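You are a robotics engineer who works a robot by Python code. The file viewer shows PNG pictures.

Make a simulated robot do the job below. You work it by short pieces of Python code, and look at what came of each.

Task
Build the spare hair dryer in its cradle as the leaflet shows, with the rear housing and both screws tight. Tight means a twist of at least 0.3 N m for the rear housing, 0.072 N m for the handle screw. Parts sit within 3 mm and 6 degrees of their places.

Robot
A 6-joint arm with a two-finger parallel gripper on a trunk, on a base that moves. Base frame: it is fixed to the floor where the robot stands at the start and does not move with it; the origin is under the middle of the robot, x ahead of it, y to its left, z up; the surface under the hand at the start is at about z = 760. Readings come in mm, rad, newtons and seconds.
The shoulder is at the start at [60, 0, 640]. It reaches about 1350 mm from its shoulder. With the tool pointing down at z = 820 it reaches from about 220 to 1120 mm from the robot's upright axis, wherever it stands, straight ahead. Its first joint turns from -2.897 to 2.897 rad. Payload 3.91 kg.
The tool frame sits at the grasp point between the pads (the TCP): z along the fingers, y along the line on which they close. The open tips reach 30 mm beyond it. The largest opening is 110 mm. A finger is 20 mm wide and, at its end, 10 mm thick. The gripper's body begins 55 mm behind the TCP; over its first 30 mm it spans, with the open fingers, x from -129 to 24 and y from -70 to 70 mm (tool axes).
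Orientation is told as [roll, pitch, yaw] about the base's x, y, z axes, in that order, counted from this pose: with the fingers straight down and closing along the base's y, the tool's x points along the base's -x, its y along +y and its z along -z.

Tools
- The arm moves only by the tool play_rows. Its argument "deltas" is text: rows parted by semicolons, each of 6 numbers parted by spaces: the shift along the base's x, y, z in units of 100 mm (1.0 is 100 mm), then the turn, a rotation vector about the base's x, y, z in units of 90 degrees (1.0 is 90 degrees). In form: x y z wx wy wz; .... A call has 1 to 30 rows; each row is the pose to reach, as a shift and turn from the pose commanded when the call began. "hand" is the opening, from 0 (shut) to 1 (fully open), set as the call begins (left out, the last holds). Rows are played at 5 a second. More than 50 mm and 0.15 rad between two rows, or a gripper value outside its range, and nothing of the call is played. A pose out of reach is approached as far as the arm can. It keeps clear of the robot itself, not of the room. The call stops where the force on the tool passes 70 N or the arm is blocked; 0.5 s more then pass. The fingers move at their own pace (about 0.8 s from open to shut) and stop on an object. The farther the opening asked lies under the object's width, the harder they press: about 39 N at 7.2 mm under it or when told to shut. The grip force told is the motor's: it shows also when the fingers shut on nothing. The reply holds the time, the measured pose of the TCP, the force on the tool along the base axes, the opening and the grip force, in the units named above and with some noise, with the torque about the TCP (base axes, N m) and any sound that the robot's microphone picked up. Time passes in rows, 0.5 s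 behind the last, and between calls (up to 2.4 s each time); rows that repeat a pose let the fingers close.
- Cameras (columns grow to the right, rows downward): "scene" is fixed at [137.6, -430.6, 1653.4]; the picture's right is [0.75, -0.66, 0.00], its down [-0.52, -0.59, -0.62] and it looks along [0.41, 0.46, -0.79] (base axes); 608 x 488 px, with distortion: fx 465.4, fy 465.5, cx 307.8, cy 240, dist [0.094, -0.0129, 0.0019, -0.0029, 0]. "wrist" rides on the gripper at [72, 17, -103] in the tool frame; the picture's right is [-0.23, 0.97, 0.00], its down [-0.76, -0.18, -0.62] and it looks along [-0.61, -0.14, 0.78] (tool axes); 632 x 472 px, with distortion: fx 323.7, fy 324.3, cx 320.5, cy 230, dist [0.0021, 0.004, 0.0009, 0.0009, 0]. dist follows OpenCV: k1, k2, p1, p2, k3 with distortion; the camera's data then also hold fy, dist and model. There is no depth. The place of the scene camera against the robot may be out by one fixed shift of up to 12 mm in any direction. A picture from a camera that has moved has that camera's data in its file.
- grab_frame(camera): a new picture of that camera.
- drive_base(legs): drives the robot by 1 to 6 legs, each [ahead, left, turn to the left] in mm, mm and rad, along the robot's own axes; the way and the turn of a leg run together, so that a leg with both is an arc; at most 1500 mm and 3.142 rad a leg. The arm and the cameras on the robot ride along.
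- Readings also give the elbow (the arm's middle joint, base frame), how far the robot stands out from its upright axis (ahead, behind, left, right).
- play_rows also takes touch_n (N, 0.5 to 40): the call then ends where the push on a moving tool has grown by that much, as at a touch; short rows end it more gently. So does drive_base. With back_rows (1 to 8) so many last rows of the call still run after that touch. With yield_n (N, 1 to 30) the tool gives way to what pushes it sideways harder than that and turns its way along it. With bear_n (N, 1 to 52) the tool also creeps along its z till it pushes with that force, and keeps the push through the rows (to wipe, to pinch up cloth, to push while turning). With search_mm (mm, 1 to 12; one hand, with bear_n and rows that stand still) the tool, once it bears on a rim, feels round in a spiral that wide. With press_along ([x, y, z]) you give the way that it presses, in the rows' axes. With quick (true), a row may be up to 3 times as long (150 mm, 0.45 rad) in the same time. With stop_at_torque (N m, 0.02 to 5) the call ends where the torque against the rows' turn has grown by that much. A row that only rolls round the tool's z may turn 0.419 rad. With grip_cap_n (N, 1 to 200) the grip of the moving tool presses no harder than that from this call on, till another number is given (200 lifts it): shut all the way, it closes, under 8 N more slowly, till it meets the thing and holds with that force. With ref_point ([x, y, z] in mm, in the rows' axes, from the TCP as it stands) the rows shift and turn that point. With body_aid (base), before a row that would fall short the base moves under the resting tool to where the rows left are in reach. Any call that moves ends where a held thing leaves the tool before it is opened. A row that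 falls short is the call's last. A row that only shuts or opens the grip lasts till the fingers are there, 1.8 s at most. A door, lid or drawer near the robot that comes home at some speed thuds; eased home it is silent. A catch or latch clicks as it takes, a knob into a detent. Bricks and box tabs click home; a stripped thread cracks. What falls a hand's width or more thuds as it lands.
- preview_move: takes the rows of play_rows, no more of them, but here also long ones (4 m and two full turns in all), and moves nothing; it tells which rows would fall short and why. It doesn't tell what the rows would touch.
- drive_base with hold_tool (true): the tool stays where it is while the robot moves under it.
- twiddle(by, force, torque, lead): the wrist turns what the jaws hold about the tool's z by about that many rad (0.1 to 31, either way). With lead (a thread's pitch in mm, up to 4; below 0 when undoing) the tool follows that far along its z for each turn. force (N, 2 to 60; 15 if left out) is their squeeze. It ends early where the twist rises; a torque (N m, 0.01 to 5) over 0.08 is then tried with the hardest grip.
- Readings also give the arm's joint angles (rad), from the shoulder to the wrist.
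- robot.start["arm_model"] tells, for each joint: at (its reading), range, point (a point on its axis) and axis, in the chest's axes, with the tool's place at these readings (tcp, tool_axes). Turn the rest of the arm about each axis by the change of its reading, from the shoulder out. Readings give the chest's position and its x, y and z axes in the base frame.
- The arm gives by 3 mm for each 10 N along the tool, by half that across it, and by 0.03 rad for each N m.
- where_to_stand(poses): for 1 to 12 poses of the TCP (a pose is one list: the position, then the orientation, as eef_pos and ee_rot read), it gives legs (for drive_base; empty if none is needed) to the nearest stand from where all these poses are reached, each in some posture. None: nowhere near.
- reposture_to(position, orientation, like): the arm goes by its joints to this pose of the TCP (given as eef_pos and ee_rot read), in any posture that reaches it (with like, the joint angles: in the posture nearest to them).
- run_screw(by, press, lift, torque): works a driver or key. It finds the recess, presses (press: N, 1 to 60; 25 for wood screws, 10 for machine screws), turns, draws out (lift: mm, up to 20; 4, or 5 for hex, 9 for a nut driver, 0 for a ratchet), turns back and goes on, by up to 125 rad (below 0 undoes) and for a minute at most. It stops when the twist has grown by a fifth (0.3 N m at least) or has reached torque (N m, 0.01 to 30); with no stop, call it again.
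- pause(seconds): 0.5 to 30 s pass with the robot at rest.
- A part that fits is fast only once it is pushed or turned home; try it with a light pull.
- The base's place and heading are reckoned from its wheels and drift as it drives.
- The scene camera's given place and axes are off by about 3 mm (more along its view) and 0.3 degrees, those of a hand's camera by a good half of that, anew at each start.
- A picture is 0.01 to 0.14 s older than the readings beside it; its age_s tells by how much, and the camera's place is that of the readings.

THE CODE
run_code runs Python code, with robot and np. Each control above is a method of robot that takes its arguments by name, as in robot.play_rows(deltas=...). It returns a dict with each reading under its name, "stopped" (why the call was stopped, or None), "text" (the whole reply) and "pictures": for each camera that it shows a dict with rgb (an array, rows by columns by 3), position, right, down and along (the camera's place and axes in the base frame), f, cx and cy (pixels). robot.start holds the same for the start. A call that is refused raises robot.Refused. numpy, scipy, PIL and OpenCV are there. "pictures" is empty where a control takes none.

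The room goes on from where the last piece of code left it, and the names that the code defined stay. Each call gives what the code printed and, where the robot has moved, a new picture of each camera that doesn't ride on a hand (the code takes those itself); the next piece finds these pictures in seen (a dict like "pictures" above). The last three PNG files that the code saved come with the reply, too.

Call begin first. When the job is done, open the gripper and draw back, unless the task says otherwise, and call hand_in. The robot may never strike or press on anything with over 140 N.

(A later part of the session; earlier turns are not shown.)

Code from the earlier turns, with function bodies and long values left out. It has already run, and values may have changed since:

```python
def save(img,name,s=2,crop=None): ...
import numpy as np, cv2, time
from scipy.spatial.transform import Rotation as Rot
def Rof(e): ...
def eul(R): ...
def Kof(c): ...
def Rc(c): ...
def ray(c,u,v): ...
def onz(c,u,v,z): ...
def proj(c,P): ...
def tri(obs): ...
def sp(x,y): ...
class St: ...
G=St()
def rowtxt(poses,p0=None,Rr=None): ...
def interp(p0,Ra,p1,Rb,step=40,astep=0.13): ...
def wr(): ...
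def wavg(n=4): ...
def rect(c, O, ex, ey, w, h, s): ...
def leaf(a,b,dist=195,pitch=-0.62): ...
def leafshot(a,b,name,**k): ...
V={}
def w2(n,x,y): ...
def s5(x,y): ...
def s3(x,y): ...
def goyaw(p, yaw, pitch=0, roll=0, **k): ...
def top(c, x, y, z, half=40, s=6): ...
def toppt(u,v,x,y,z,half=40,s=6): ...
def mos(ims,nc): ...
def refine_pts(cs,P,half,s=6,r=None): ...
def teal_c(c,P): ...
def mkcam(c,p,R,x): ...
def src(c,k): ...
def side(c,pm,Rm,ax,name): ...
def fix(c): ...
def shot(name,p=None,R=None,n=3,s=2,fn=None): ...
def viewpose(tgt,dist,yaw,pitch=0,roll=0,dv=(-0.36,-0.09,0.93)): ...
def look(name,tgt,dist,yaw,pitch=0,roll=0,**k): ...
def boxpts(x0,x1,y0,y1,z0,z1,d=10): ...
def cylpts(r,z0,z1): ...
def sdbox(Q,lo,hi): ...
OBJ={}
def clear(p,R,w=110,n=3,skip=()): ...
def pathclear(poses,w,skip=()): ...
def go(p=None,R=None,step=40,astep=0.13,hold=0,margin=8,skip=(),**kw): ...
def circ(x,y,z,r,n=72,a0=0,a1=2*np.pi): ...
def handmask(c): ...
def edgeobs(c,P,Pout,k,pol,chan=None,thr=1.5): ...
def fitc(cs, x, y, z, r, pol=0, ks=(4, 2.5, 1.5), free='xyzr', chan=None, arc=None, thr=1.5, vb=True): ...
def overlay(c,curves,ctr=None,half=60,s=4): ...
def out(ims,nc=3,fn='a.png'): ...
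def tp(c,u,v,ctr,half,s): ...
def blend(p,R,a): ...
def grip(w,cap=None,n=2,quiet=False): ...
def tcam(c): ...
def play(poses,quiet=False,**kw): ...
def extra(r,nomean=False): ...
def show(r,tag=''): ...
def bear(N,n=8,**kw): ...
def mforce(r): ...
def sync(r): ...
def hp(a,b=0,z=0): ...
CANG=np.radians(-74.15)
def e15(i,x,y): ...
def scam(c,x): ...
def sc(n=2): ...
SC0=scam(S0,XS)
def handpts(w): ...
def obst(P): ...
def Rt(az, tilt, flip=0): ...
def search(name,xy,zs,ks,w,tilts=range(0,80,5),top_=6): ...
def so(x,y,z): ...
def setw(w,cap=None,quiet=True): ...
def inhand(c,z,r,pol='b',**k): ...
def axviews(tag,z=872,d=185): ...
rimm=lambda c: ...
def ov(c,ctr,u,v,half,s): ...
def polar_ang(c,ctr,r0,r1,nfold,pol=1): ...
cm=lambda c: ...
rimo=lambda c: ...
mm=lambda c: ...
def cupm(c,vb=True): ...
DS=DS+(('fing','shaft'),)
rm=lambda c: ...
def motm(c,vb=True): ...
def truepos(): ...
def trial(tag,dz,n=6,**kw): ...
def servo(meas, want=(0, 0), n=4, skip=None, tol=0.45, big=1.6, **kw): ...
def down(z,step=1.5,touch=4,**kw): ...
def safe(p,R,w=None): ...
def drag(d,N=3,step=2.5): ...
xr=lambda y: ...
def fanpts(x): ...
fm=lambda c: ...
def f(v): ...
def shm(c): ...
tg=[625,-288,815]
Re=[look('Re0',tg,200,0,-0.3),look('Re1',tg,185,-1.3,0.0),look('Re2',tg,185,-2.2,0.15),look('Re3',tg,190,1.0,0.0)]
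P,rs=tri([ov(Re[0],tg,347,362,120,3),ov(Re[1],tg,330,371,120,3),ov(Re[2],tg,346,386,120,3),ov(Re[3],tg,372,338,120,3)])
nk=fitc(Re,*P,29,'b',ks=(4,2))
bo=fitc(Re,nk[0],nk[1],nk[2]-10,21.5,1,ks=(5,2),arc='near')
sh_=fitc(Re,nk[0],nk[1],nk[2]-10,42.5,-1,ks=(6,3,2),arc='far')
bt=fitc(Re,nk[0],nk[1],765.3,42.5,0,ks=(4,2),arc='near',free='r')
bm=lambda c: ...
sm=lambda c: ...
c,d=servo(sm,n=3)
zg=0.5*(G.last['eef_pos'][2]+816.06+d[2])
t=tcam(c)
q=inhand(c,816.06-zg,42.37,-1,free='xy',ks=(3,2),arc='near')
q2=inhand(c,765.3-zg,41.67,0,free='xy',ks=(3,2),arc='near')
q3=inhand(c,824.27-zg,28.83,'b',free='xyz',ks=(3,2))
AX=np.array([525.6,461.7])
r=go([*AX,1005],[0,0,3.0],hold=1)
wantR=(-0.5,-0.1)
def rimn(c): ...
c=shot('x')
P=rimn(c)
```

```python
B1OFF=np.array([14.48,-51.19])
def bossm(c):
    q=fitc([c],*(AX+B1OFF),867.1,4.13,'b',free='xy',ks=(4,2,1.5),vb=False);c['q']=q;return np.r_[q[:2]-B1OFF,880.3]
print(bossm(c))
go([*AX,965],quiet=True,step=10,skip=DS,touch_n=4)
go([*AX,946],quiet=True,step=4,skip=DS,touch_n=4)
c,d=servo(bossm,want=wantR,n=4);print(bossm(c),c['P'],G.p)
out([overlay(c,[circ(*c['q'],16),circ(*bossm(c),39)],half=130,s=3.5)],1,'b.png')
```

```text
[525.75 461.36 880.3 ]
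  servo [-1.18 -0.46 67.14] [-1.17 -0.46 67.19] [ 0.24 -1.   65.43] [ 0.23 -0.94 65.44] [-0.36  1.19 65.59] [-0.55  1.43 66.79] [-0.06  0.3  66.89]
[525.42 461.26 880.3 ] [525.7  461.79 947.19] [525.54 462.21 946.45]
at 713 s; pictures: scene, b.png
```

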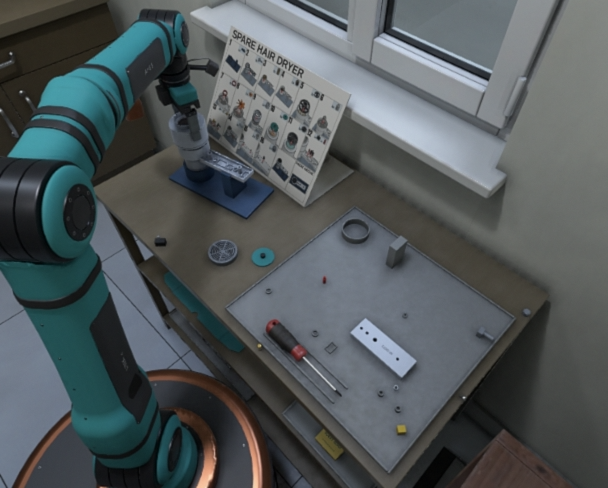

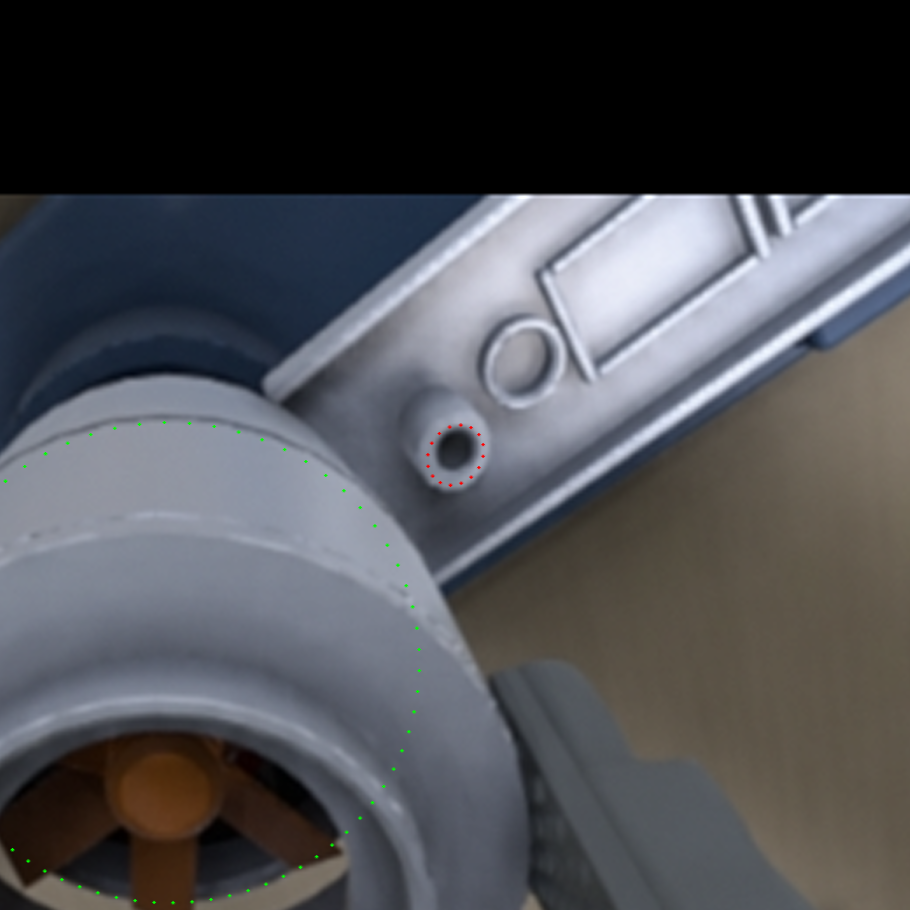

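```python
r=down(920,step=1.2,touch=5)
c=shot('x');print(c['R'].T@(bossm(c)-c['P']),c['P'])
t=tcam(c);q=inhand(c,-9.03,42.37,-1,free='xy',ks=(3,2),arc='near');q3=inhand(c,-0.65,28.83,'b',free='xyz',ks=(3,2))
save(c['rgb'][:300],'a.png',2)
```

```text
t716 p [525.7, 461.2, 935.3] e [0.003, -0.003, 3.007] F [-1.4, -0.7, -0.4] T [0.0, -0.01, 0.01] w 83.4 gf 33.1 | stopped in row 13: TOUCH
[-0.27 -0.18 54.51] [525.67 461.46 934.81]
circle [ 0.43 -0.09 -9.03 42.37] n 19 mad 0.66
circle [ 0.41 -0.02 -0.59 28.83] n 70 mad 0.48
at 716 s; pictures: scene, a.png
```

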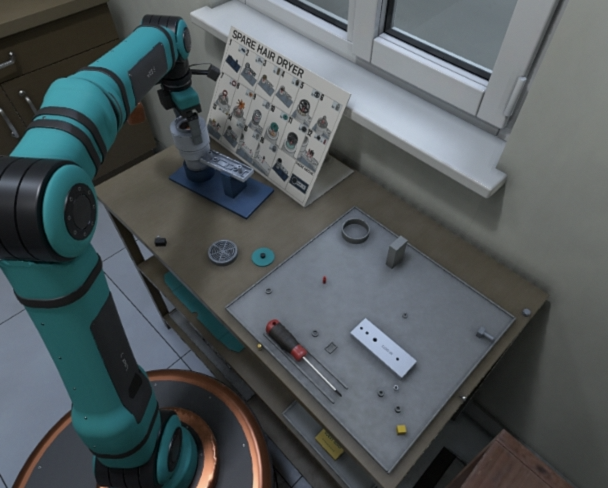

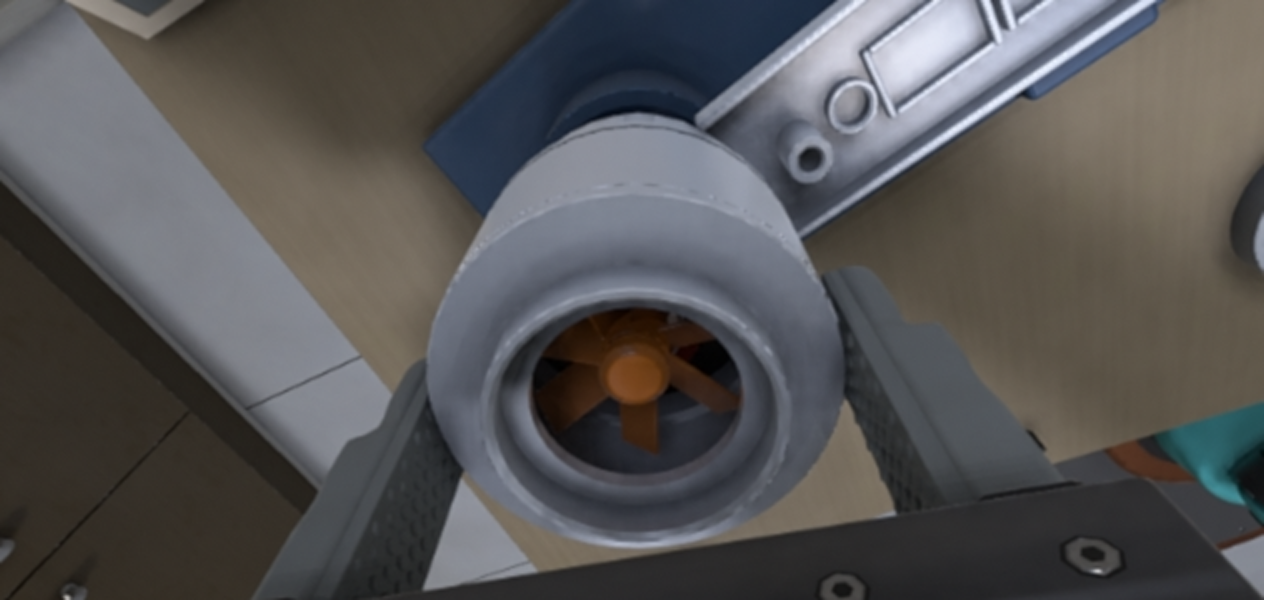

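```python
def turn(ang,da=0.13,hold=0,**kw):
    n=max(1,int(np.ceil(abs(ang)/da)));z=np.array([0,0,-1.])
    rows=['0 0 0 0 0 %.5f'%(-ang*k/n/(np.pi/2)) for k in range(1,n+1)];rows+=[rows[-1]]*hold
    pxy=G.p[:2].copy();R_=G.R.copy()
    r=robot.play_rows(deltas='; '.join(rows),**kw);G.last=r
    y=r['ee_rot'][2];y0=eul(R_)[2]
    if r['stopped']: G.R=Rot.from_euler('z',y-y0).as_matrix()@R_
    else: G.R=Rot.from_euler('z',-ang).as_matrix()@R_
    if 'bear_n' in kw: G.p[2]=r['eef_pos'][2]-0.3*r['wrist_force'][2]
    show(r);return r
r=bear(8,4);G.p[:2]=[525.6,461.7];G.R=Rof([0,0,3.007])
r=turn(-0.5,bear_n=8,stop_at_torque=0.2)
for i in range(3):
    r=turn(1.8,bear_n=8,stop_at_torque=0.2)
    if r['stopped']: break
c=shot('x',fn='a.png');q3=inhand(c,-0.65,28.83,'b',free='xyz',ks=(3,2))
```

```text
t717 p [526.1, 460.8, 935.1] e [-0.001, -0.006, 3.004] F [1.2, -1.6, 9.0] T [0.03, 0.15, -0.01] w 83.4 gf 32.5 | mean force: [0.57, -0.91, 7.06]
 t718 p [525.7, 462.1, 934.9] e [0.005, -0.003, 3.069] F [0.2, 0.3, -1.3] T [-0.01, -0.06, 0.06] w 83.9 gf 34.7 | stopped in row 3: the torque grew by the amount asked; the commanded pose is now the measured one
 t721 p [526.7, 462.2, 934.7] e [0.0, 0.002, 1.266] F [1.0, -2.4, 7.7] T [-0.04, -0.07, 0.08] w 83.9 gf 35.0 | 
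 t724 p [524.5, 462.1, 933.2] e [-0.001, -0.005, -0.53] F [-0.7, -0.2, 6.6] T [-0.18, -0.15, 0.08] w 83.9 gf 34.6 | 
 t728 p [525.8, 461.8, 933.9] e [-0.001, -0.006, -2.227] F [0.9, 4.5, 8.8] T [0.02, 0.09, 0.05] w 83.9 gf 34.5 | out of reach, approached as far as the arm can: row 14 (row 14: joint 6 at its end (1 is at the shoulder); short by 0.0 mm and 0.105 rad)
circle [ 1.11 -0.08 -0.03 28.83] n 62 mad 0.56
at 728 s; pictures: scene, a.png
```

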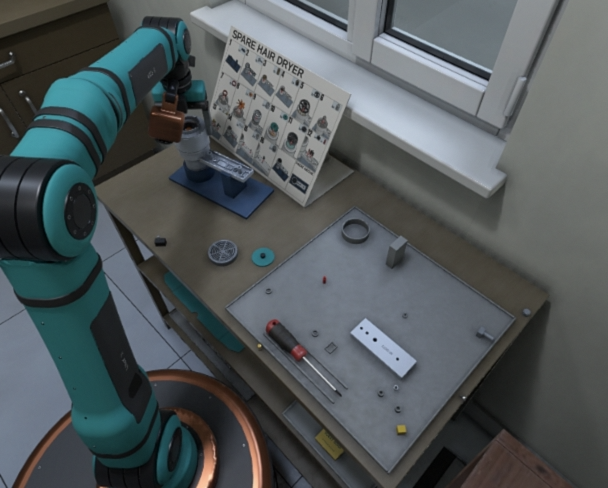

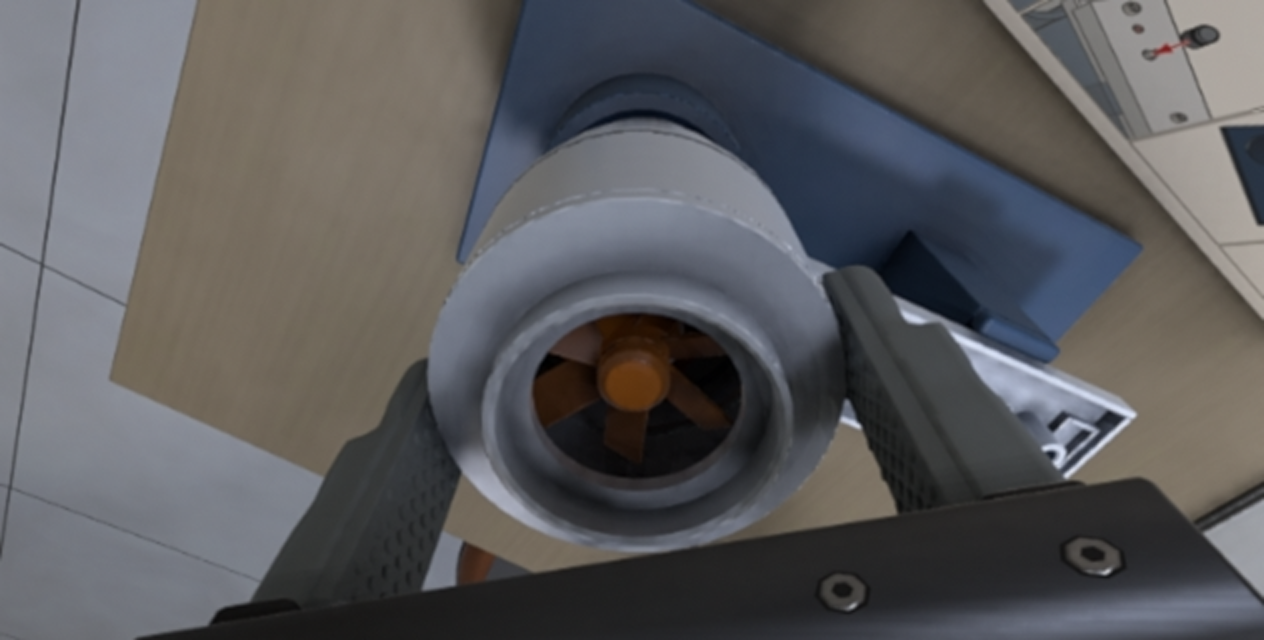

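```python
def regrip(y=3.2,w=95,cap=35):
    z=G.last['eef_pos'][2];G.R=Rof([0,0,G.last['ee_rot'][2]])
    go([G.p[0],G.p[1],z],quiet=True,skip=DS);setw(w)
    a=G.alpha
    y0=G.last['ee_rot'][2]
    for k in (1,2,3): go([525.6,461.7,z],[0,0,y0+(y-y0)*k/3],quiet=True,skip=DS,astep=0.145)
    go([525.6,461.7,z],hold=2,quiet=True,skip=DS)
    r=grip(0,cap,n=5)
del OBJ['shaft'];DS=DS[:3];OBJ['dryer']=(*AX,43,935)
done=False
for s_ in range(2):
    regrip()
    for i in range(3):
        r=turn(1.75,bear_n=8,stop_at_torque=0.2)
        if r['stopped']: done=True;break
    if done: break
c=shot('x',fn='a.png');q3=inhand(c,-0.65,28.83,'b',free='xyz',ks=(3,2));print(c['P'])
```

```text
t742 p [524.9, 464.0, 933.5] e [0.001, -0.005, -3.092] F [-0.5, -1.2, 1.1] T [-0.06, 0.12, 0.04] w 83.8 gf 34.4 | mean force: [-0.25, -0.41, 0.29]
 t745 p [525.0, 462.0, 933.1] e [-0.001, -0.007, 1.444] F [2.1, 2.4, 5.8] T [0.02, -0.04, 0.04] w 83.8 gf 34.7 | 
 t748 p [525.9, 461.2, 932.0] e [0.001, -0.006, -0.307] F [2.7, -1.9, 5.7] T [-0.22, -0.12, 0.06] w 83.8 gf 34.3 | 
 t750 p [526.0, 461.4, 931.8] e [-0.002, -0.008, -0.665] F [-0.3, -0.6, 2.6] T [0.02, -0.05, -0.35] w 83.8 gf 34.2 | stopped in row 5: the torque grew by the amount asked; the commanded pose is now the measured one
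circle [-0.77  0.2   1.05 28.83] n 68 mad 0.34
[525.65 462.04 931.29]
at 750 s; pictures: scene, a.png
```

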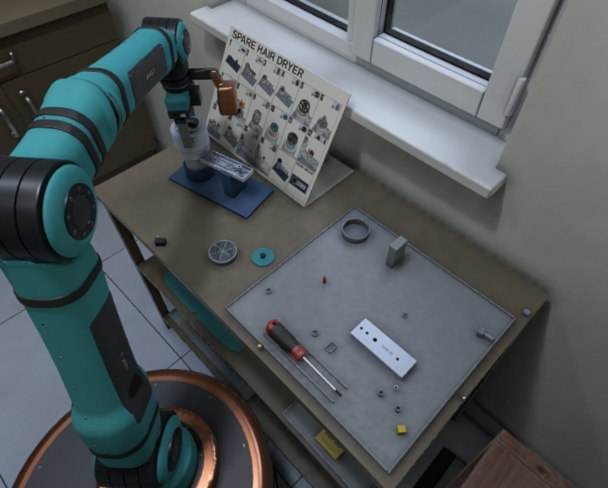

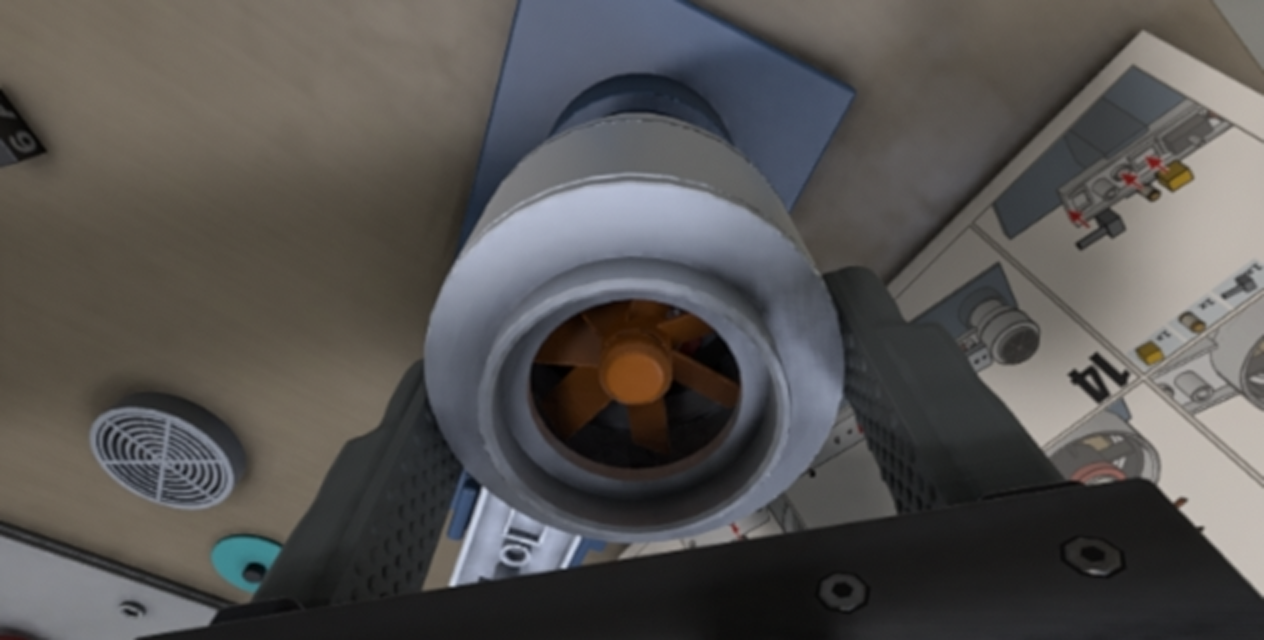

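```python
def tq(n=4):
    T=[];
    for i in range(n):
        r=robot.pause(seconds=0.5);T.append(r['torque']);G.last=r
        if extra(r,True): print(extra(r,True))
    return np.mean(T,0),r
T,r=tq();print(T,r['ee_rot'],r['joint angles'][-1])
for i in range(12):
    r=robot.play_rows(deltas='; '.join(['0 0 0 0 0 %.5f'%(-0.007/(np.pi/2))]*2));G.last=r;G.R=Rot.from_euler('z',-0.007).as_matrix()@G.R
    T,r2=tq(3);print(i,T,r['ee_rot'],r['joint angles'][-1],r['wrist_force'],extra(r,True))
    if T[2]>0.42: break
```

```text
[ 0.12 -0.05 -0.23] [0.002, -0.007, -0.66] 1.443
0 [ 0.02  0.01 -0.03] [0.0, -0.006, -0.662] 1.445 [-0.5, -1.0, 2.2] []
1 [0.04 0.   0.04] [0.002, -0.004, -0.669] 1.452 [-1.9, -0.5, 1.5] []
2 [ 0.03 -0.02  0.25] [0.003, -0.004, -0.669] 1.454 [1.2, 2.4, 1.9] []
3 [ 0.04 -0.05  0.25] [0.001, -0.006, -0.67] 1.454 [1.7, 1.9, 2.0] []
4 [-0.04 -0.07  0.33] [0.0, -0.008, -0.674] 1.461 [3.0, -1.5, 1.5] []
5 [ 0.03 -0.01  0.36] [-0.002, -0.008, -0.682] 1.468 [1.1, 0.4, 2.0] []
6 [ 0.04 -0.01  0.35] [-0.001, -0.007, -0.69] 1.475 [0.8, -0.9, 1.4] []
7 [ 0.04 -0.17  0.39] [-0.001, -0.006, -0.697] 1.482 [1.6, 0.4, -0.1] []
8 [0.   0.04 0.37] [0.0, -0.01, -0.702] 1.489 [1.9, -0.5, -0.3] []
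9 [ 0.08 -0.06  0.4 ] [0.002, -0.008, -0.708] 1.496 [2.2, 1.8, 0.4] []
10 [ 0.07 -0.01  0.38] [0.005, -0.005, -0.715] 1.499 [2.3, 2.1, 1.4] []
11 [ 0.06 -0.11  0.41] [0.005, -0.007, -0.722] 1.508 [4.4, 0.1, -0.1] []
at 776 s; pictures: scene
```

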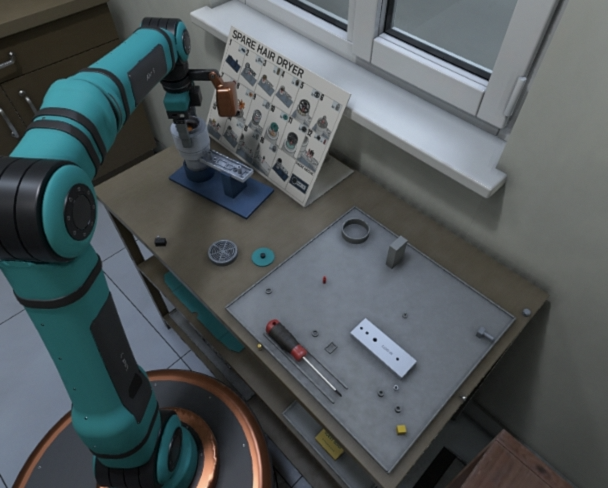

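```python
c0=V['x'];c=shot('y')
S2=sc(4)
out([rect(cc,[660,560,768.8],[0,-1,0],[-1,0,0],330,230,2) for cc in (c0,c,SC0,S2)],2)
```

```text
at 776 s; pictures: a.png
```

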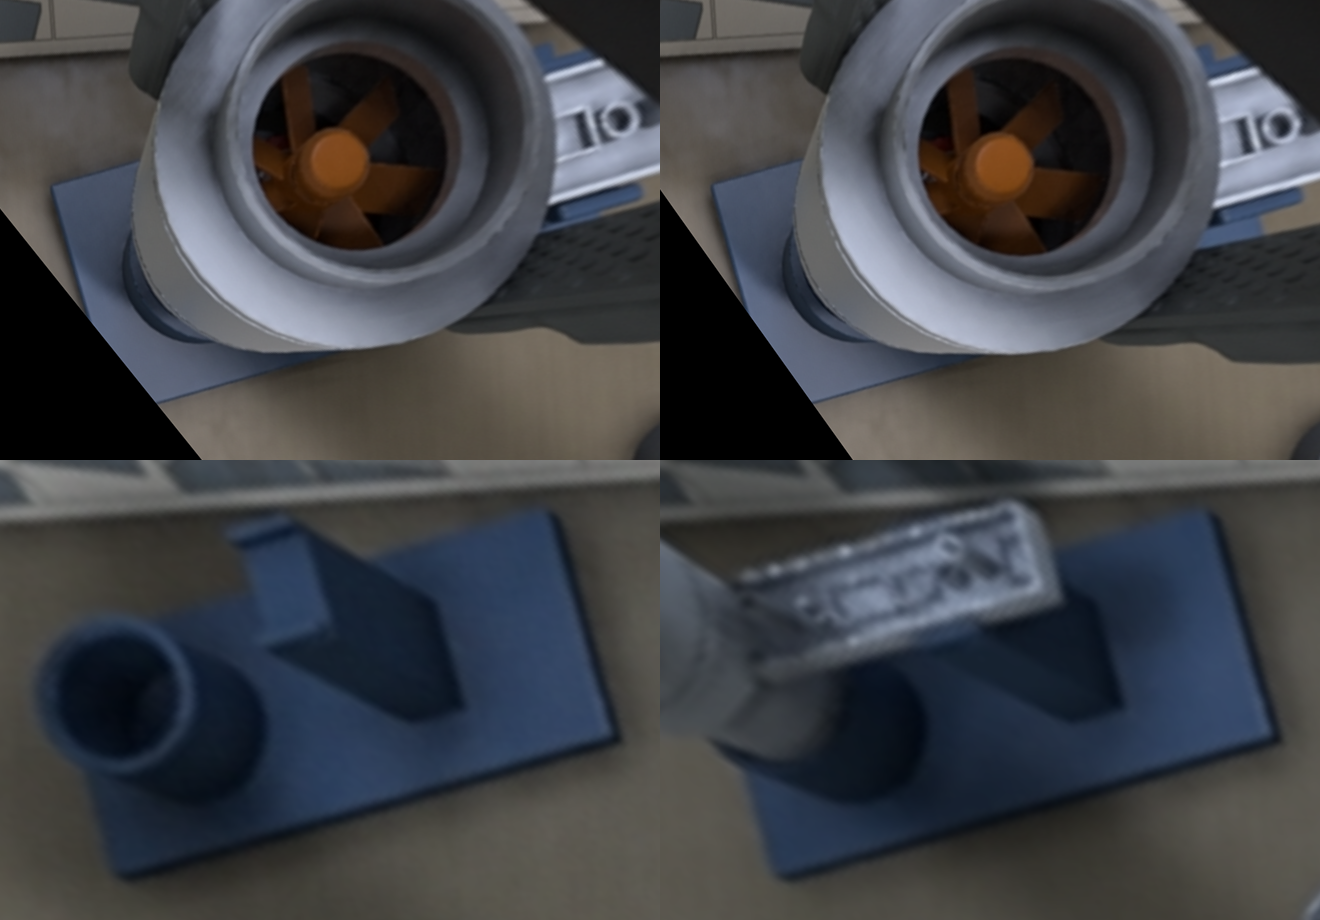

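```python
for i in range(14):
    r=robot.play_rows(deltas='; '.join(['0 0 0 0 0 %.5f'%(-0.012/(np.pi/2))]*2));G.last=r;G.R=Rot.from_euler('z',-0.012).as_matrix()@G.R
    T,r2=tq(3);print(i,T,r['ee_rot'],r['wrist_force'],extra(r,True))
    if T[2]>0.49: break
r=robot.play_rows(deltas='; '.join(['0 0 0 0 0 %.5f'%(0.010/(np.pi/2))]*2));G.last=r;G.R=Rot.from_euler('z',0.010).as_matrix()@G.R
setw(100,quiet=False);sync(G.last)
go(G.p+[0,0,45],step=12,skip=DS,quiet=True)
H=axviews('H',925)
nkC=fitc(H,*AX,932,28.83,'b',ks=(4,2));shC=fitc(H,*AX,923.5,42.37,-1,ks=(4,2),arc='far');boC=fitc(H,*AX,923,21.5,1,ks=(4,2),arc='near')
out([overlay(c,[circ(*nkC),circ(*shC),circ(*boC)],half=100,s=2.7) for c in H],3)
```

```text
0 [ 0.15 -0.24  0.42] [0.001, -0.013, -0.735] [4.5, 0.3, 1.6] []
1 [-0.12 -0.26  0.42] [0.005, -0.013, -0.747] [4.5, -0.2, 1.3] []
2 [ 0.02 -0.13  0.35] [0.006, -0.011, -0.761] [3.0, -0.2, 0.9] []
3 [ 0.07 -0.03  0.47] [0.006, -0.009, -0.771] [2.0, 1.9, 0.8] []
4 [ 0.2  -0.08  0.45] [0.001, -0.006, -0.786] [3.6, 1.6, 0.6] []
5 [ 0.05 -0.05  0.46] [0.003, -0.007, -0.798] [2.1, 2.2, 1.3] []
6 [ 0.04 -0.06  0.49] [0.004, -0.01, -0.8] [3.2, 0.2, 2.0] []
7 [ 0.11 -0.09  0.51] [0.004, -0.008, -0.814] [3.9, 0.5, 0.7] []
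 t794 p [526.8, 459.6, 932.1] e [-0.004, -0.011, -0.824] F [-1.2, -0.6, -0.8] T [-0.02, -0.03, 0.0] w 99.6 gf 0.1 | mean force: [0.41, -0.01, -0.02]
circle [527.01 462.52 933.35  28.91] n 215 mad 0.68
circle [526.94 462.67 923.97  41.75] n 112 mad 0.33
circle [526.88 462.58 924.23  21.62] n 117 mad 0.74
at 801 s; pictures: scene, a.png
```

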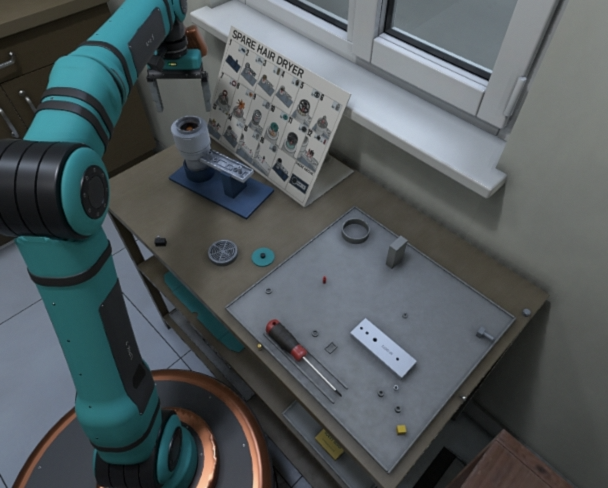

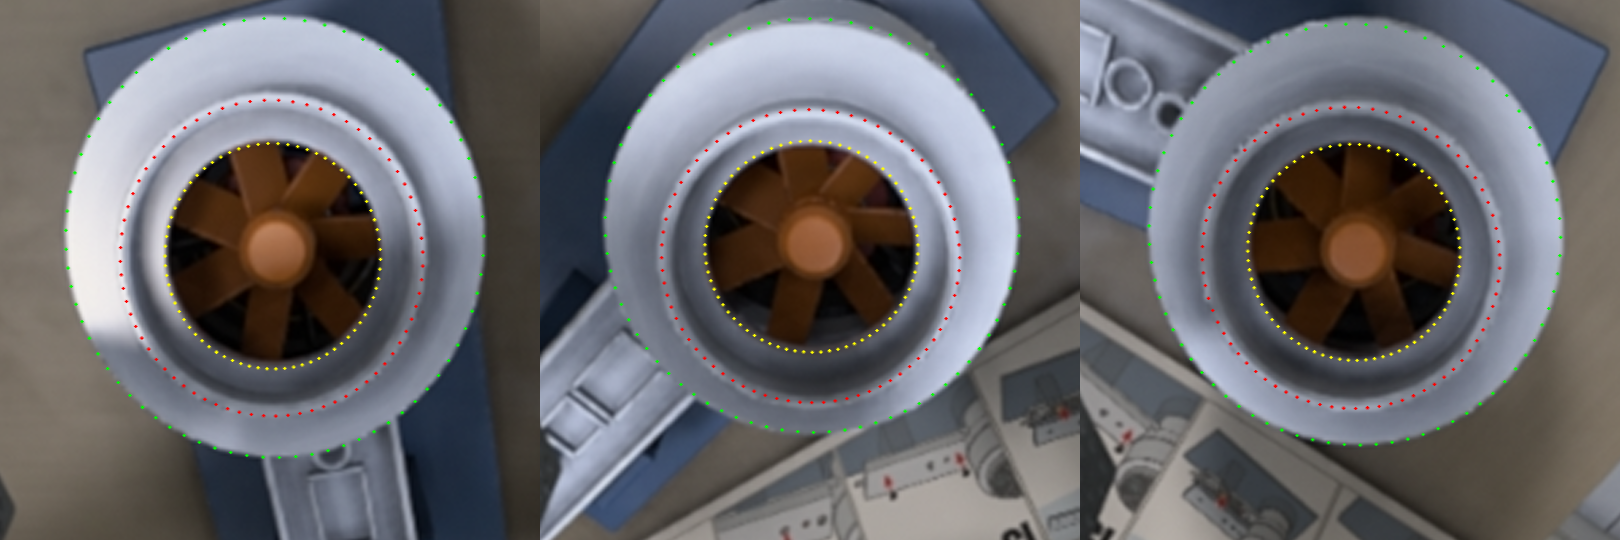

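```python
AX=np.array([526.9,462.6]);OBJ['dryer']=(*AX,43,934)
go([480,300,1020],[0,0,0],quiet=True)
tg=[483.5,135,765]
Fi=[look('Fi0',tg,185,0,-0.3),look('Fi1',tg,170,-1.3,0.0),look('Fi2',tg,170,1.2,0.15)]
tg2=[415,199.5,772]
Gr=[look('Gr0',tg2,175,1.2,0.1),look('Gr1',tg2,185,0,-0.35),look('Gr2',tg2,175,-1.3,0.0)]
fd=fitc(Fi,483.5,135.2,762.5,27.2,-1,ks=(4,2),chan=[-1,1,0],arc='far')
fk=fitc(Fi,fd[0],fd[1],772,5.5,0,ks=(4,2),arc='far',chan=[0,1,0])
gr=fitc(Gr,415,199.5,774,33.6,-1,ks=(6,3,2),arc='far')
print([polar_ang(c,gr[:3],8,28,6) for c in Gr])
out([overlay(c,[circ(*fd),circ(*fk,20)],half=80,s=3.3) for c in Fi]+[overlay(c,[circ(*gr)],half=80,s=3.3) for c in Gr],3)
```

```text
Traceback (most recent call last):
  File "code102", line 7, in <module>
    Gr=[look('Gr0',tg2,175,1.2,0.1),look('Gr1',tg2,185,0,-0.35),look('Gr2',tg2,175,-1.3,0.0)]
        ~~~~^^^^^^^^^^^^^^^^^^^^^^^
  File "code18", line 21, in look
    return shot(name,p,R)
  File "code18", line 8, in shot
    if p is not None: go(p,R,hold=2,quiet=True)
                      ~~^^^^^^^^^^^^^^^^^^^^^^^
  File "code20", line 39, in go
    if m[0]<margin: raise RuntimeError('too close %s'%(m,))
                    ^^^^^^^^^^^^^^^^^^^^^^^^^^^^^^^^^^^^^^^
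RuntimeError: too close (4.1, 'orange', 'hand2')
at 814 s; pictures: scene
```

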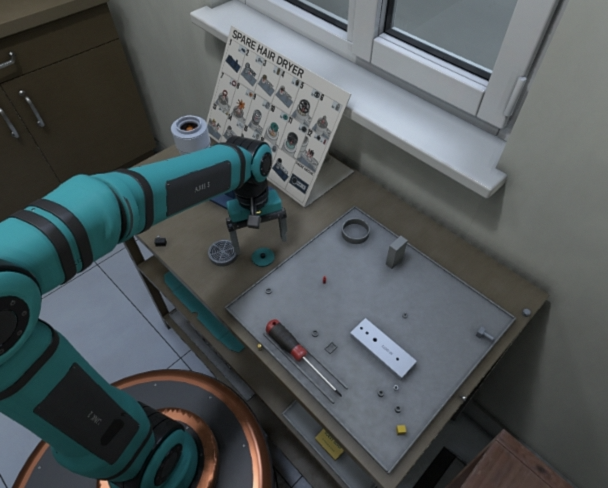

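```python
def sethandle(zt):
    for i,a in enumerate((60,85,110,135,155)): OBJ['hand%d'%(i+1)]=(*hp(a)[:2],29,zt)
sethandle(868);DS=(('fing','dryer'),)+tuple(('fing','hand%d'%i) for i in range(1,6))
go(G.p+[0,-10,50],quiet=True);go([430,170,900],[0,0,0],quiet=True)
tg2=[415,199.5,772]
Gr=[look('Gr0',tg2,180,0.3,0.1),look('Gr1',tg2,185,0,-0.35),look('Gr2',tg2,175,-1.3,0.0)]
fd=fitc(Fi,483.5,135.2,762.5,27.2,-1,ks=(4,2),chan=[-1,1,0],arc='far')
fk=fitc(Fi,fd[0],fd[1],772,5.5,0,ks=(4,2),arc='far',chan=[0,1,0])
gr=fitc(Gr,415,199.5,774,33.6,-1,ks=(6,3,2),arc='far')
print([polar_ang(c,gr[:3],8,28,6) for c in Gr])
out([overlay(c,[circ(*fd),circ(*fk,20)],half=80,s=3.3) for c in Fi]+[overlay(c,[circ(*gr)],half=80,s=3.3) for c in Gr],3)
```

```text
circle [483.16 135.15 762.33  26.54] n 118 mad 0.27
circle [483.16 135.23 770.76   5.57] n 118 mad 0.53
circle [417.27 200.24 768.84  32.85] n 87 mad 0.73
[np.float64(39.0), np.float64(31.0), np.float64(36.0)]
at 823 s; pictures: scene, a.png
```

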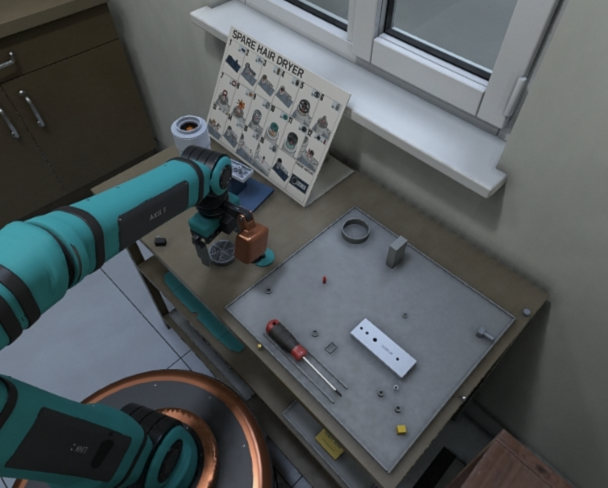

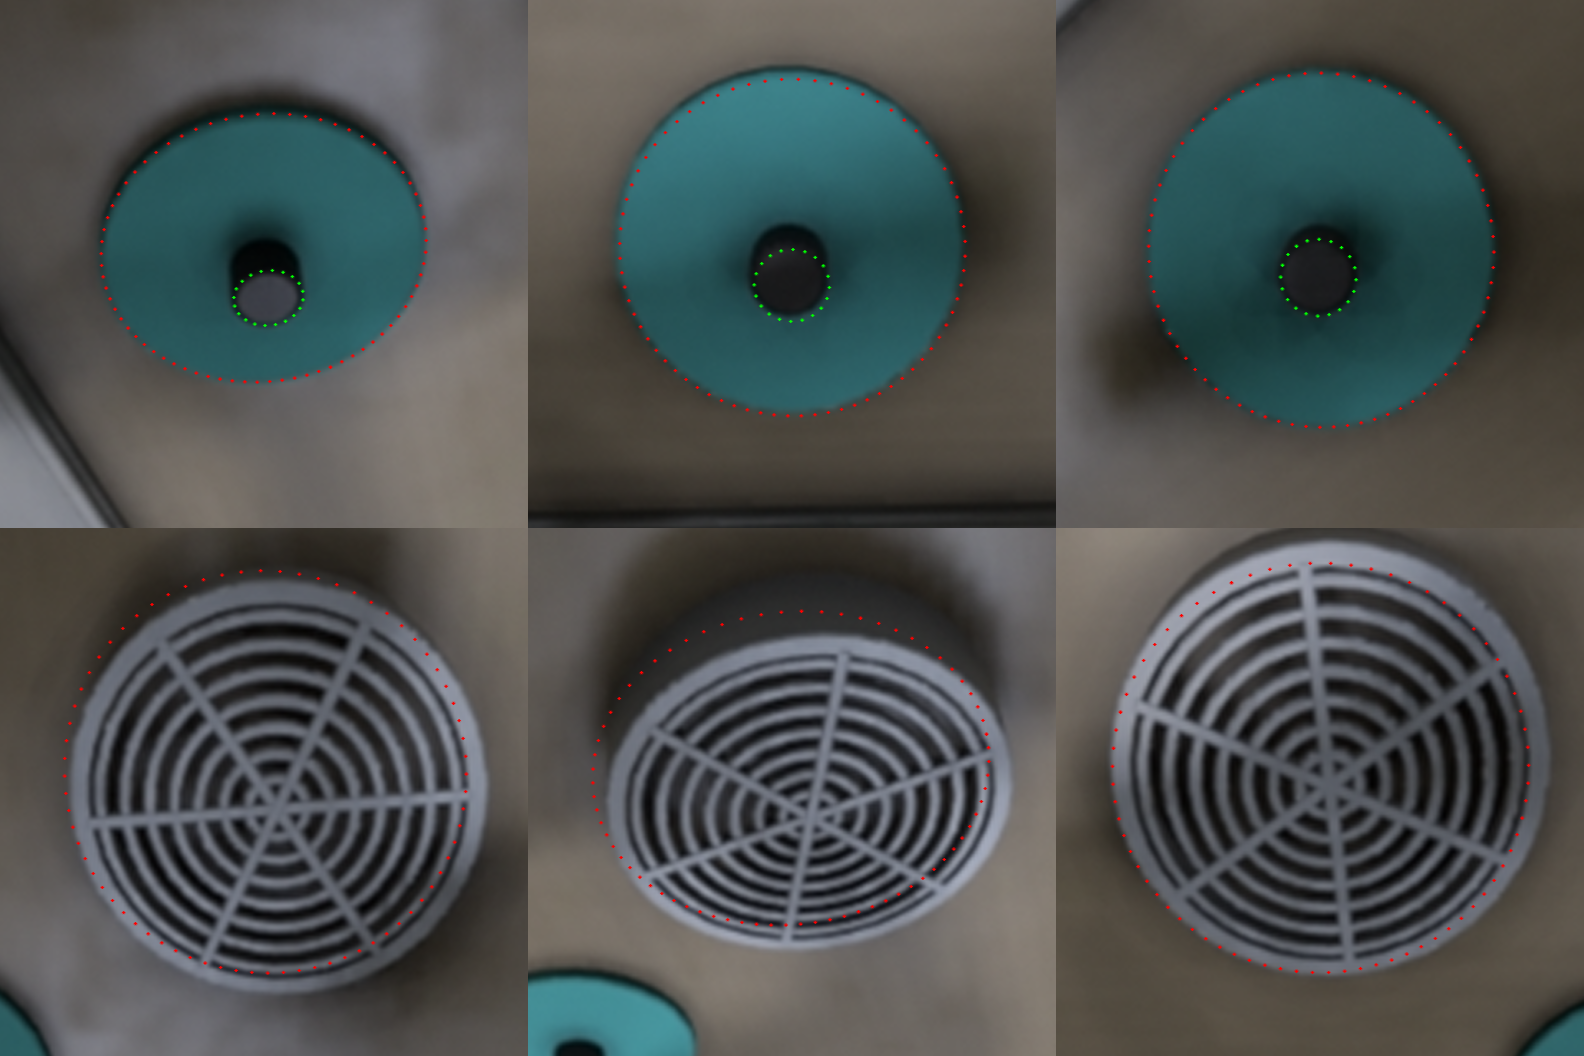

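```python
ct=gr[:3].copy()
P,rs=tri([ov(Gr[0],ct,279,809-528,80,3.3),ov(Gr[1],ct,811-528,819-528,80,3.3),ov(Gr[2],ct,1330-1056,786-528,80,3.3)]);print(P,rs)
gr=fitc(Gr,*P,33.5,-1,ks=(3,2),arc='far');print([polar_ang(c,gr[:3],8,28,6) for c in Gr])
go([fd[0],fd[1],850],[0,0,CANG],quiet=True,hand=24/110);setw(24)
go([fd[0],fd[1],808],quiet=True,hold=1,step=15)
dm=lambda c:fitc([c],*fd,-1,free='xy',ks=(5,2),chan=[-1,1,0],vb=False)[:3]
c,d=servo(dm,n=3)
r=down(793.6,step=2,touch=3)
c=shot('x');print(c['R'].T@(dm(c)-c['P']))
grip(0,18,n=6)
r=go(G.p+[0,0,12],step=4,touch_n=8,quiet=True);go(G.p+[0,0,60],quiet=True)
c=shot('Fi6',fn='a.png');t=tcam(c)
q=inhand(c,-31.3,26.6,-1,free='xyz',ks=(4,2),chan=[-1,1,0]);qf=q.copy()
out([overlay(t,[circ(*q)],half=75,s=5)],1,'b.png')
```

```text
[418.53 202.97 774.23] [array([0.1, 0.8]), array([ 0.4, -0.7]), array([-0.3,  0.7])]
circle [418.54 202.74 774.21  33.02] n 118 mad 0.25
[np.float64(39.0), np.float64(39.0), np.float64(39.0)]
  servo [-0.04  0.92 45.1 ] [-0.9   0.56 46.32] [-0.74 -1.13 45.22] [-0.07 -1.06 45.71] [-0.39 -0.51 46.15]
 t831 p [483.6, 135.3, 794.5] e [-0.004, 0.0, -1.294] F [-0.7, 0.3, -0.1] T [0.02, 0.0, 0.0] w 23.7 gf 0.1 | 
[-0.5  -0.57 32.59]
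 t833 p [483.3, 133.9, 794.8] e [-0.002, 0.004, -1.294] F [0.1, 0.1, 0.3] T [0.01, -0.01, -0.04] w 10.6 gf 17.8 | mean force: [-0.01, -0.05, 0.07]
circle [ -0.3    0.3  -31.05  26.6 ] n 43 mad 0.22
at 835 s; pictures: scene, a.png, b.png
```

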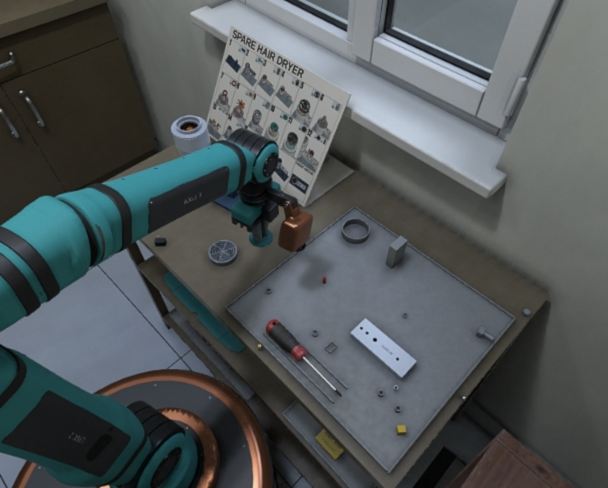

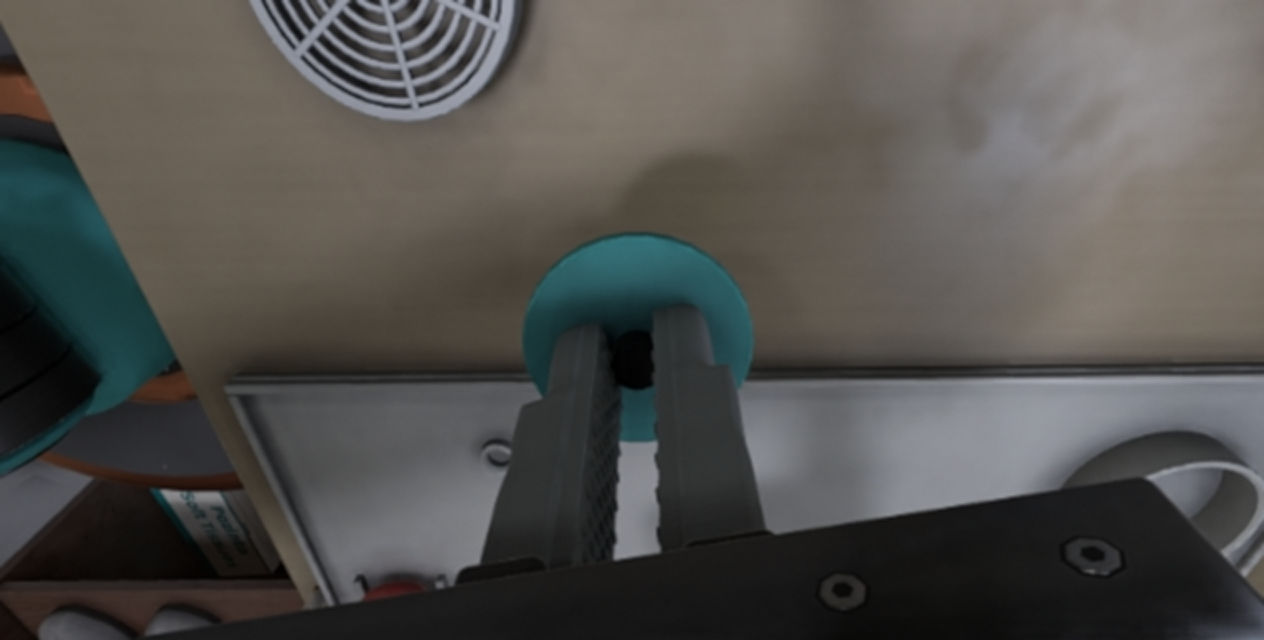

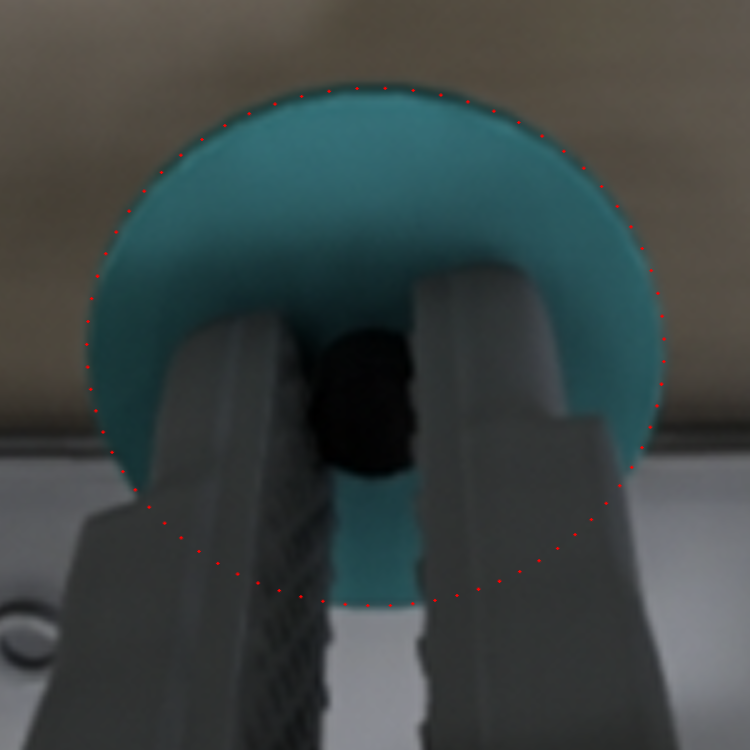

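```python
go([483,135,1020],quiet=True);go([*AX,1020],quiet=True);go([*AX,972],quiet=True,hold=1,step=15,skip=DS)
def neckm(c):
    q=fitc([c],*AX,924,42.2,-1,free='xy',ks=(4,2),vb=False,arc='near');c['q']=q
    k=fitc([c],q[0],q[1],933.3,28.87,'b',free='xy',ks=(2.5,1.5),vb=False,arc='near');c['k']=k
    return np.r_[0.5*(q[:2]+k[:2]),933.3]
c,d=servo(neckm,want=(0,0.2),n=4);print(c['q'],c['k'])
out([overlay(c,[circ(*c['q']),circ(*c['k'])],half=110,s=4)],1,'b.png')
r=down(952,step=1.2,touch=4)
c=shot('x',fn='a.png');print(c['P'],c['R'].T@(neckm(c)-c['P']));q=inhand(c,-31.3,26.6,-1,free='xyz',ks=(4,2),chan=[-1,1,0])
```

```text
servo [-0.37  0.9  40.33] [ 1.04  1.13 40.46] [ 1.1   0.75 39.97] [-0.21  0.27 39.31]
[526.89 462.63 924.    42.2 ] [527.17 463.33 933.3   28.87]
 t846 p [528.7, 463.1, 957.1] e [-0.004, 0.0, -1.295] F [-0.8, -0.3, 1.1] T [0.03, -0.03, 0.01] w 10.6 gf 18.0 | stopped in row 16: TOUCH
[528.32 463.7  956.66] [-0.3  -0.14 23.36]
circle [  2.08  -0.4  -32.44  26.6 ] n 43 mad 0.49
at 846 s; pictures: scene, b.png, a.png
```

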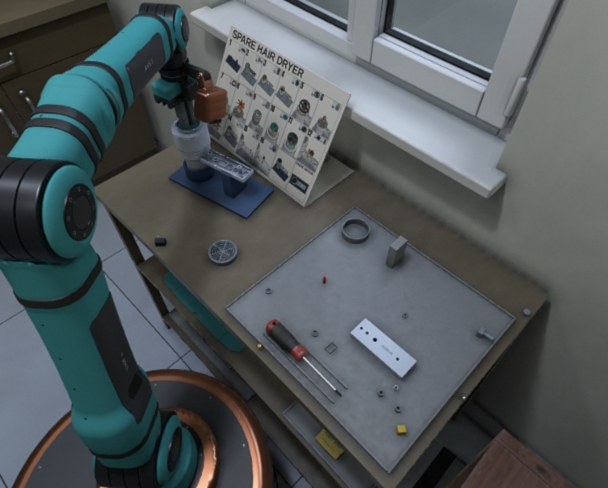

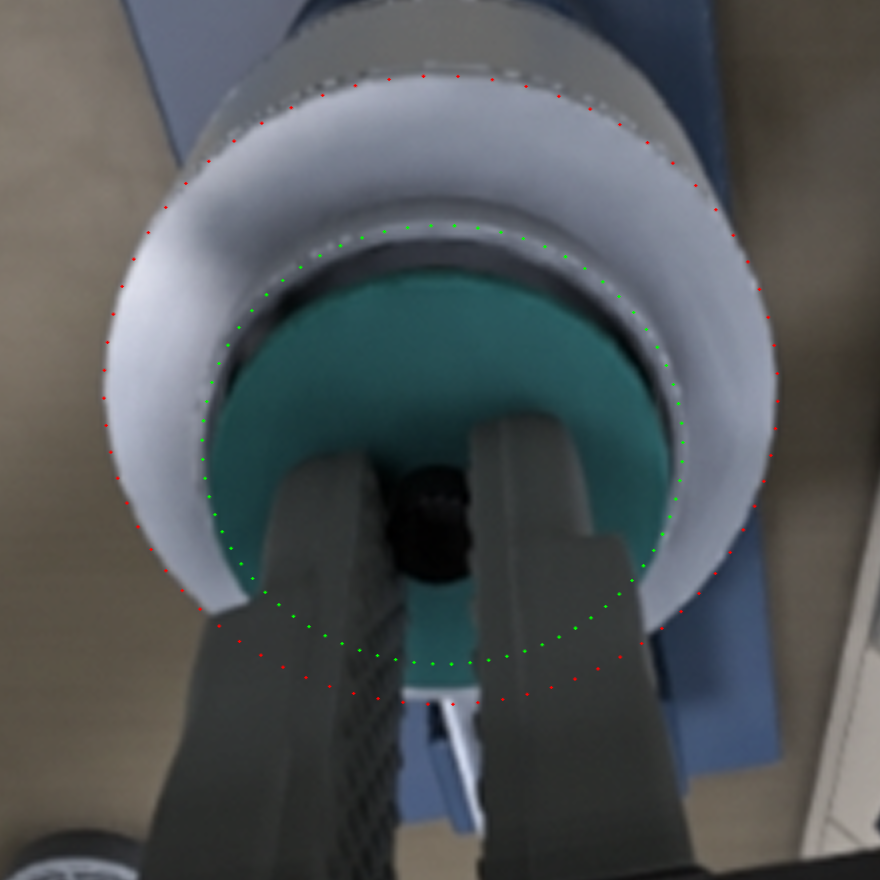

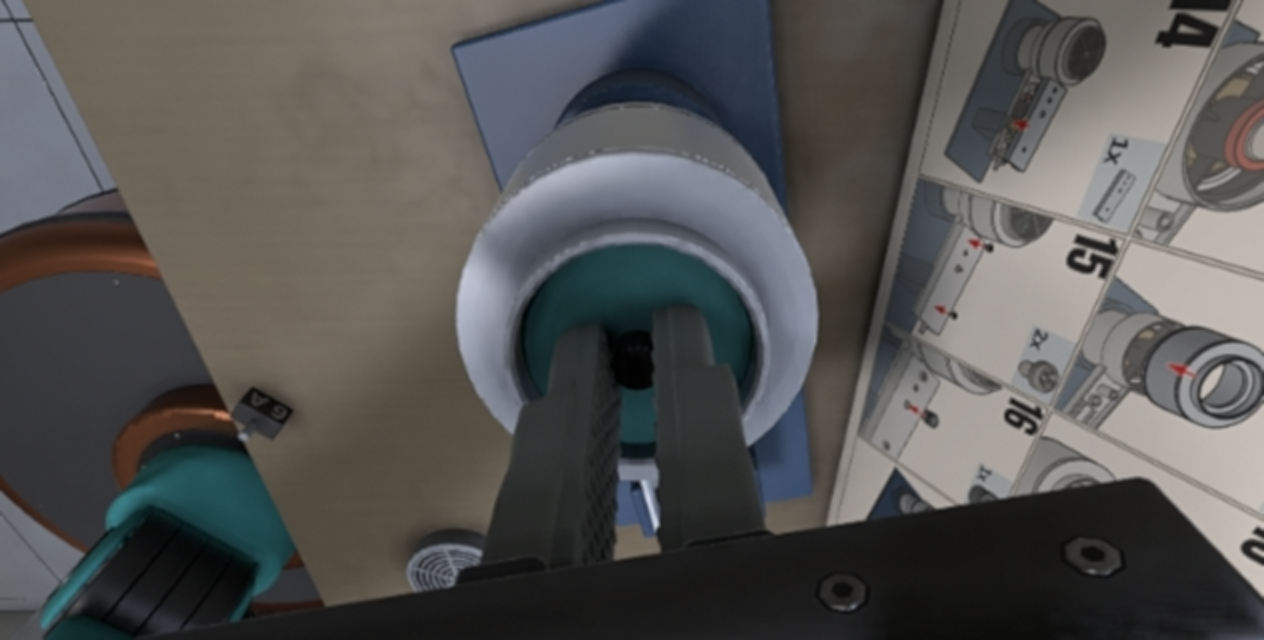

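```python
r=bear(14,8)
go(G.p+[0,0,3.8],skip=DS,quiet=True)
setw(19,quiet=False)
go(G.p+[0,0,25],step=8,skip=DS,touch_n=5,quiet=True);go(G.p+[0,0,20],quiet=True);setw(100,200)
H=axviews('H',930)
fkC=fitc(H,*AX,934.5,5.57,0,ks=(4,2),arc='far',chan=[0,1,0]);nkC=fitc(H,*AX,933,28.83,'b',ks=(4,2))
out([overlay(c,[circ(*nkC),circ(*fkC,20)],half=80,s=3.3) for c in H],3)
YG=CANG-np.radians(6.85)
go([470,300,1020],[0,0,0],quiet=True);go([gr[0],gr[1],900],[0,0,YG],quiet=True,hand=78/110);setw(78)
go([gr[0],gr[1],815],quiet=True,hold=1,step=20)
gm=lambda c:fitc([c],*gr,-1,free='xy',ks=(5,2),arc='far',vb=False)[:3]
c=shot('x');out([overlay(c,[circ(*gm(c),33)],half=90,s=4)],1,'b.png');print(gm(c),polar_ang(c,gm(c),8,28,6))
```

```text
t848 p [527.7, 461.5, 956.7] e [0.0, 0.004, -1.296] F [1.9, 2.6, 13.2] T [0.1, -0.11, -0.02] w 10.7 gf 18.2 | mean force: [1.2, 1.98, 11.54]
 t850 p [528.7, 462.2, 957.5] e [-0.005, 0.002, -1.296] F [-0.2, 1.2, -0.3] T [0.03, 0.0, 0.03] w 18.9 gf 0.2 | mean force: [0.13, 0.08, -0.02]
circle [527.96 462.31 933.4    6.1 ] n 119 mad 0.42
circle [527.7  461.88 931.42  28.97] n 216 mad 0.54
[418.66 202.52 774.21] 39.0
at 866 s; pictures: scene, a.png, b.png
```

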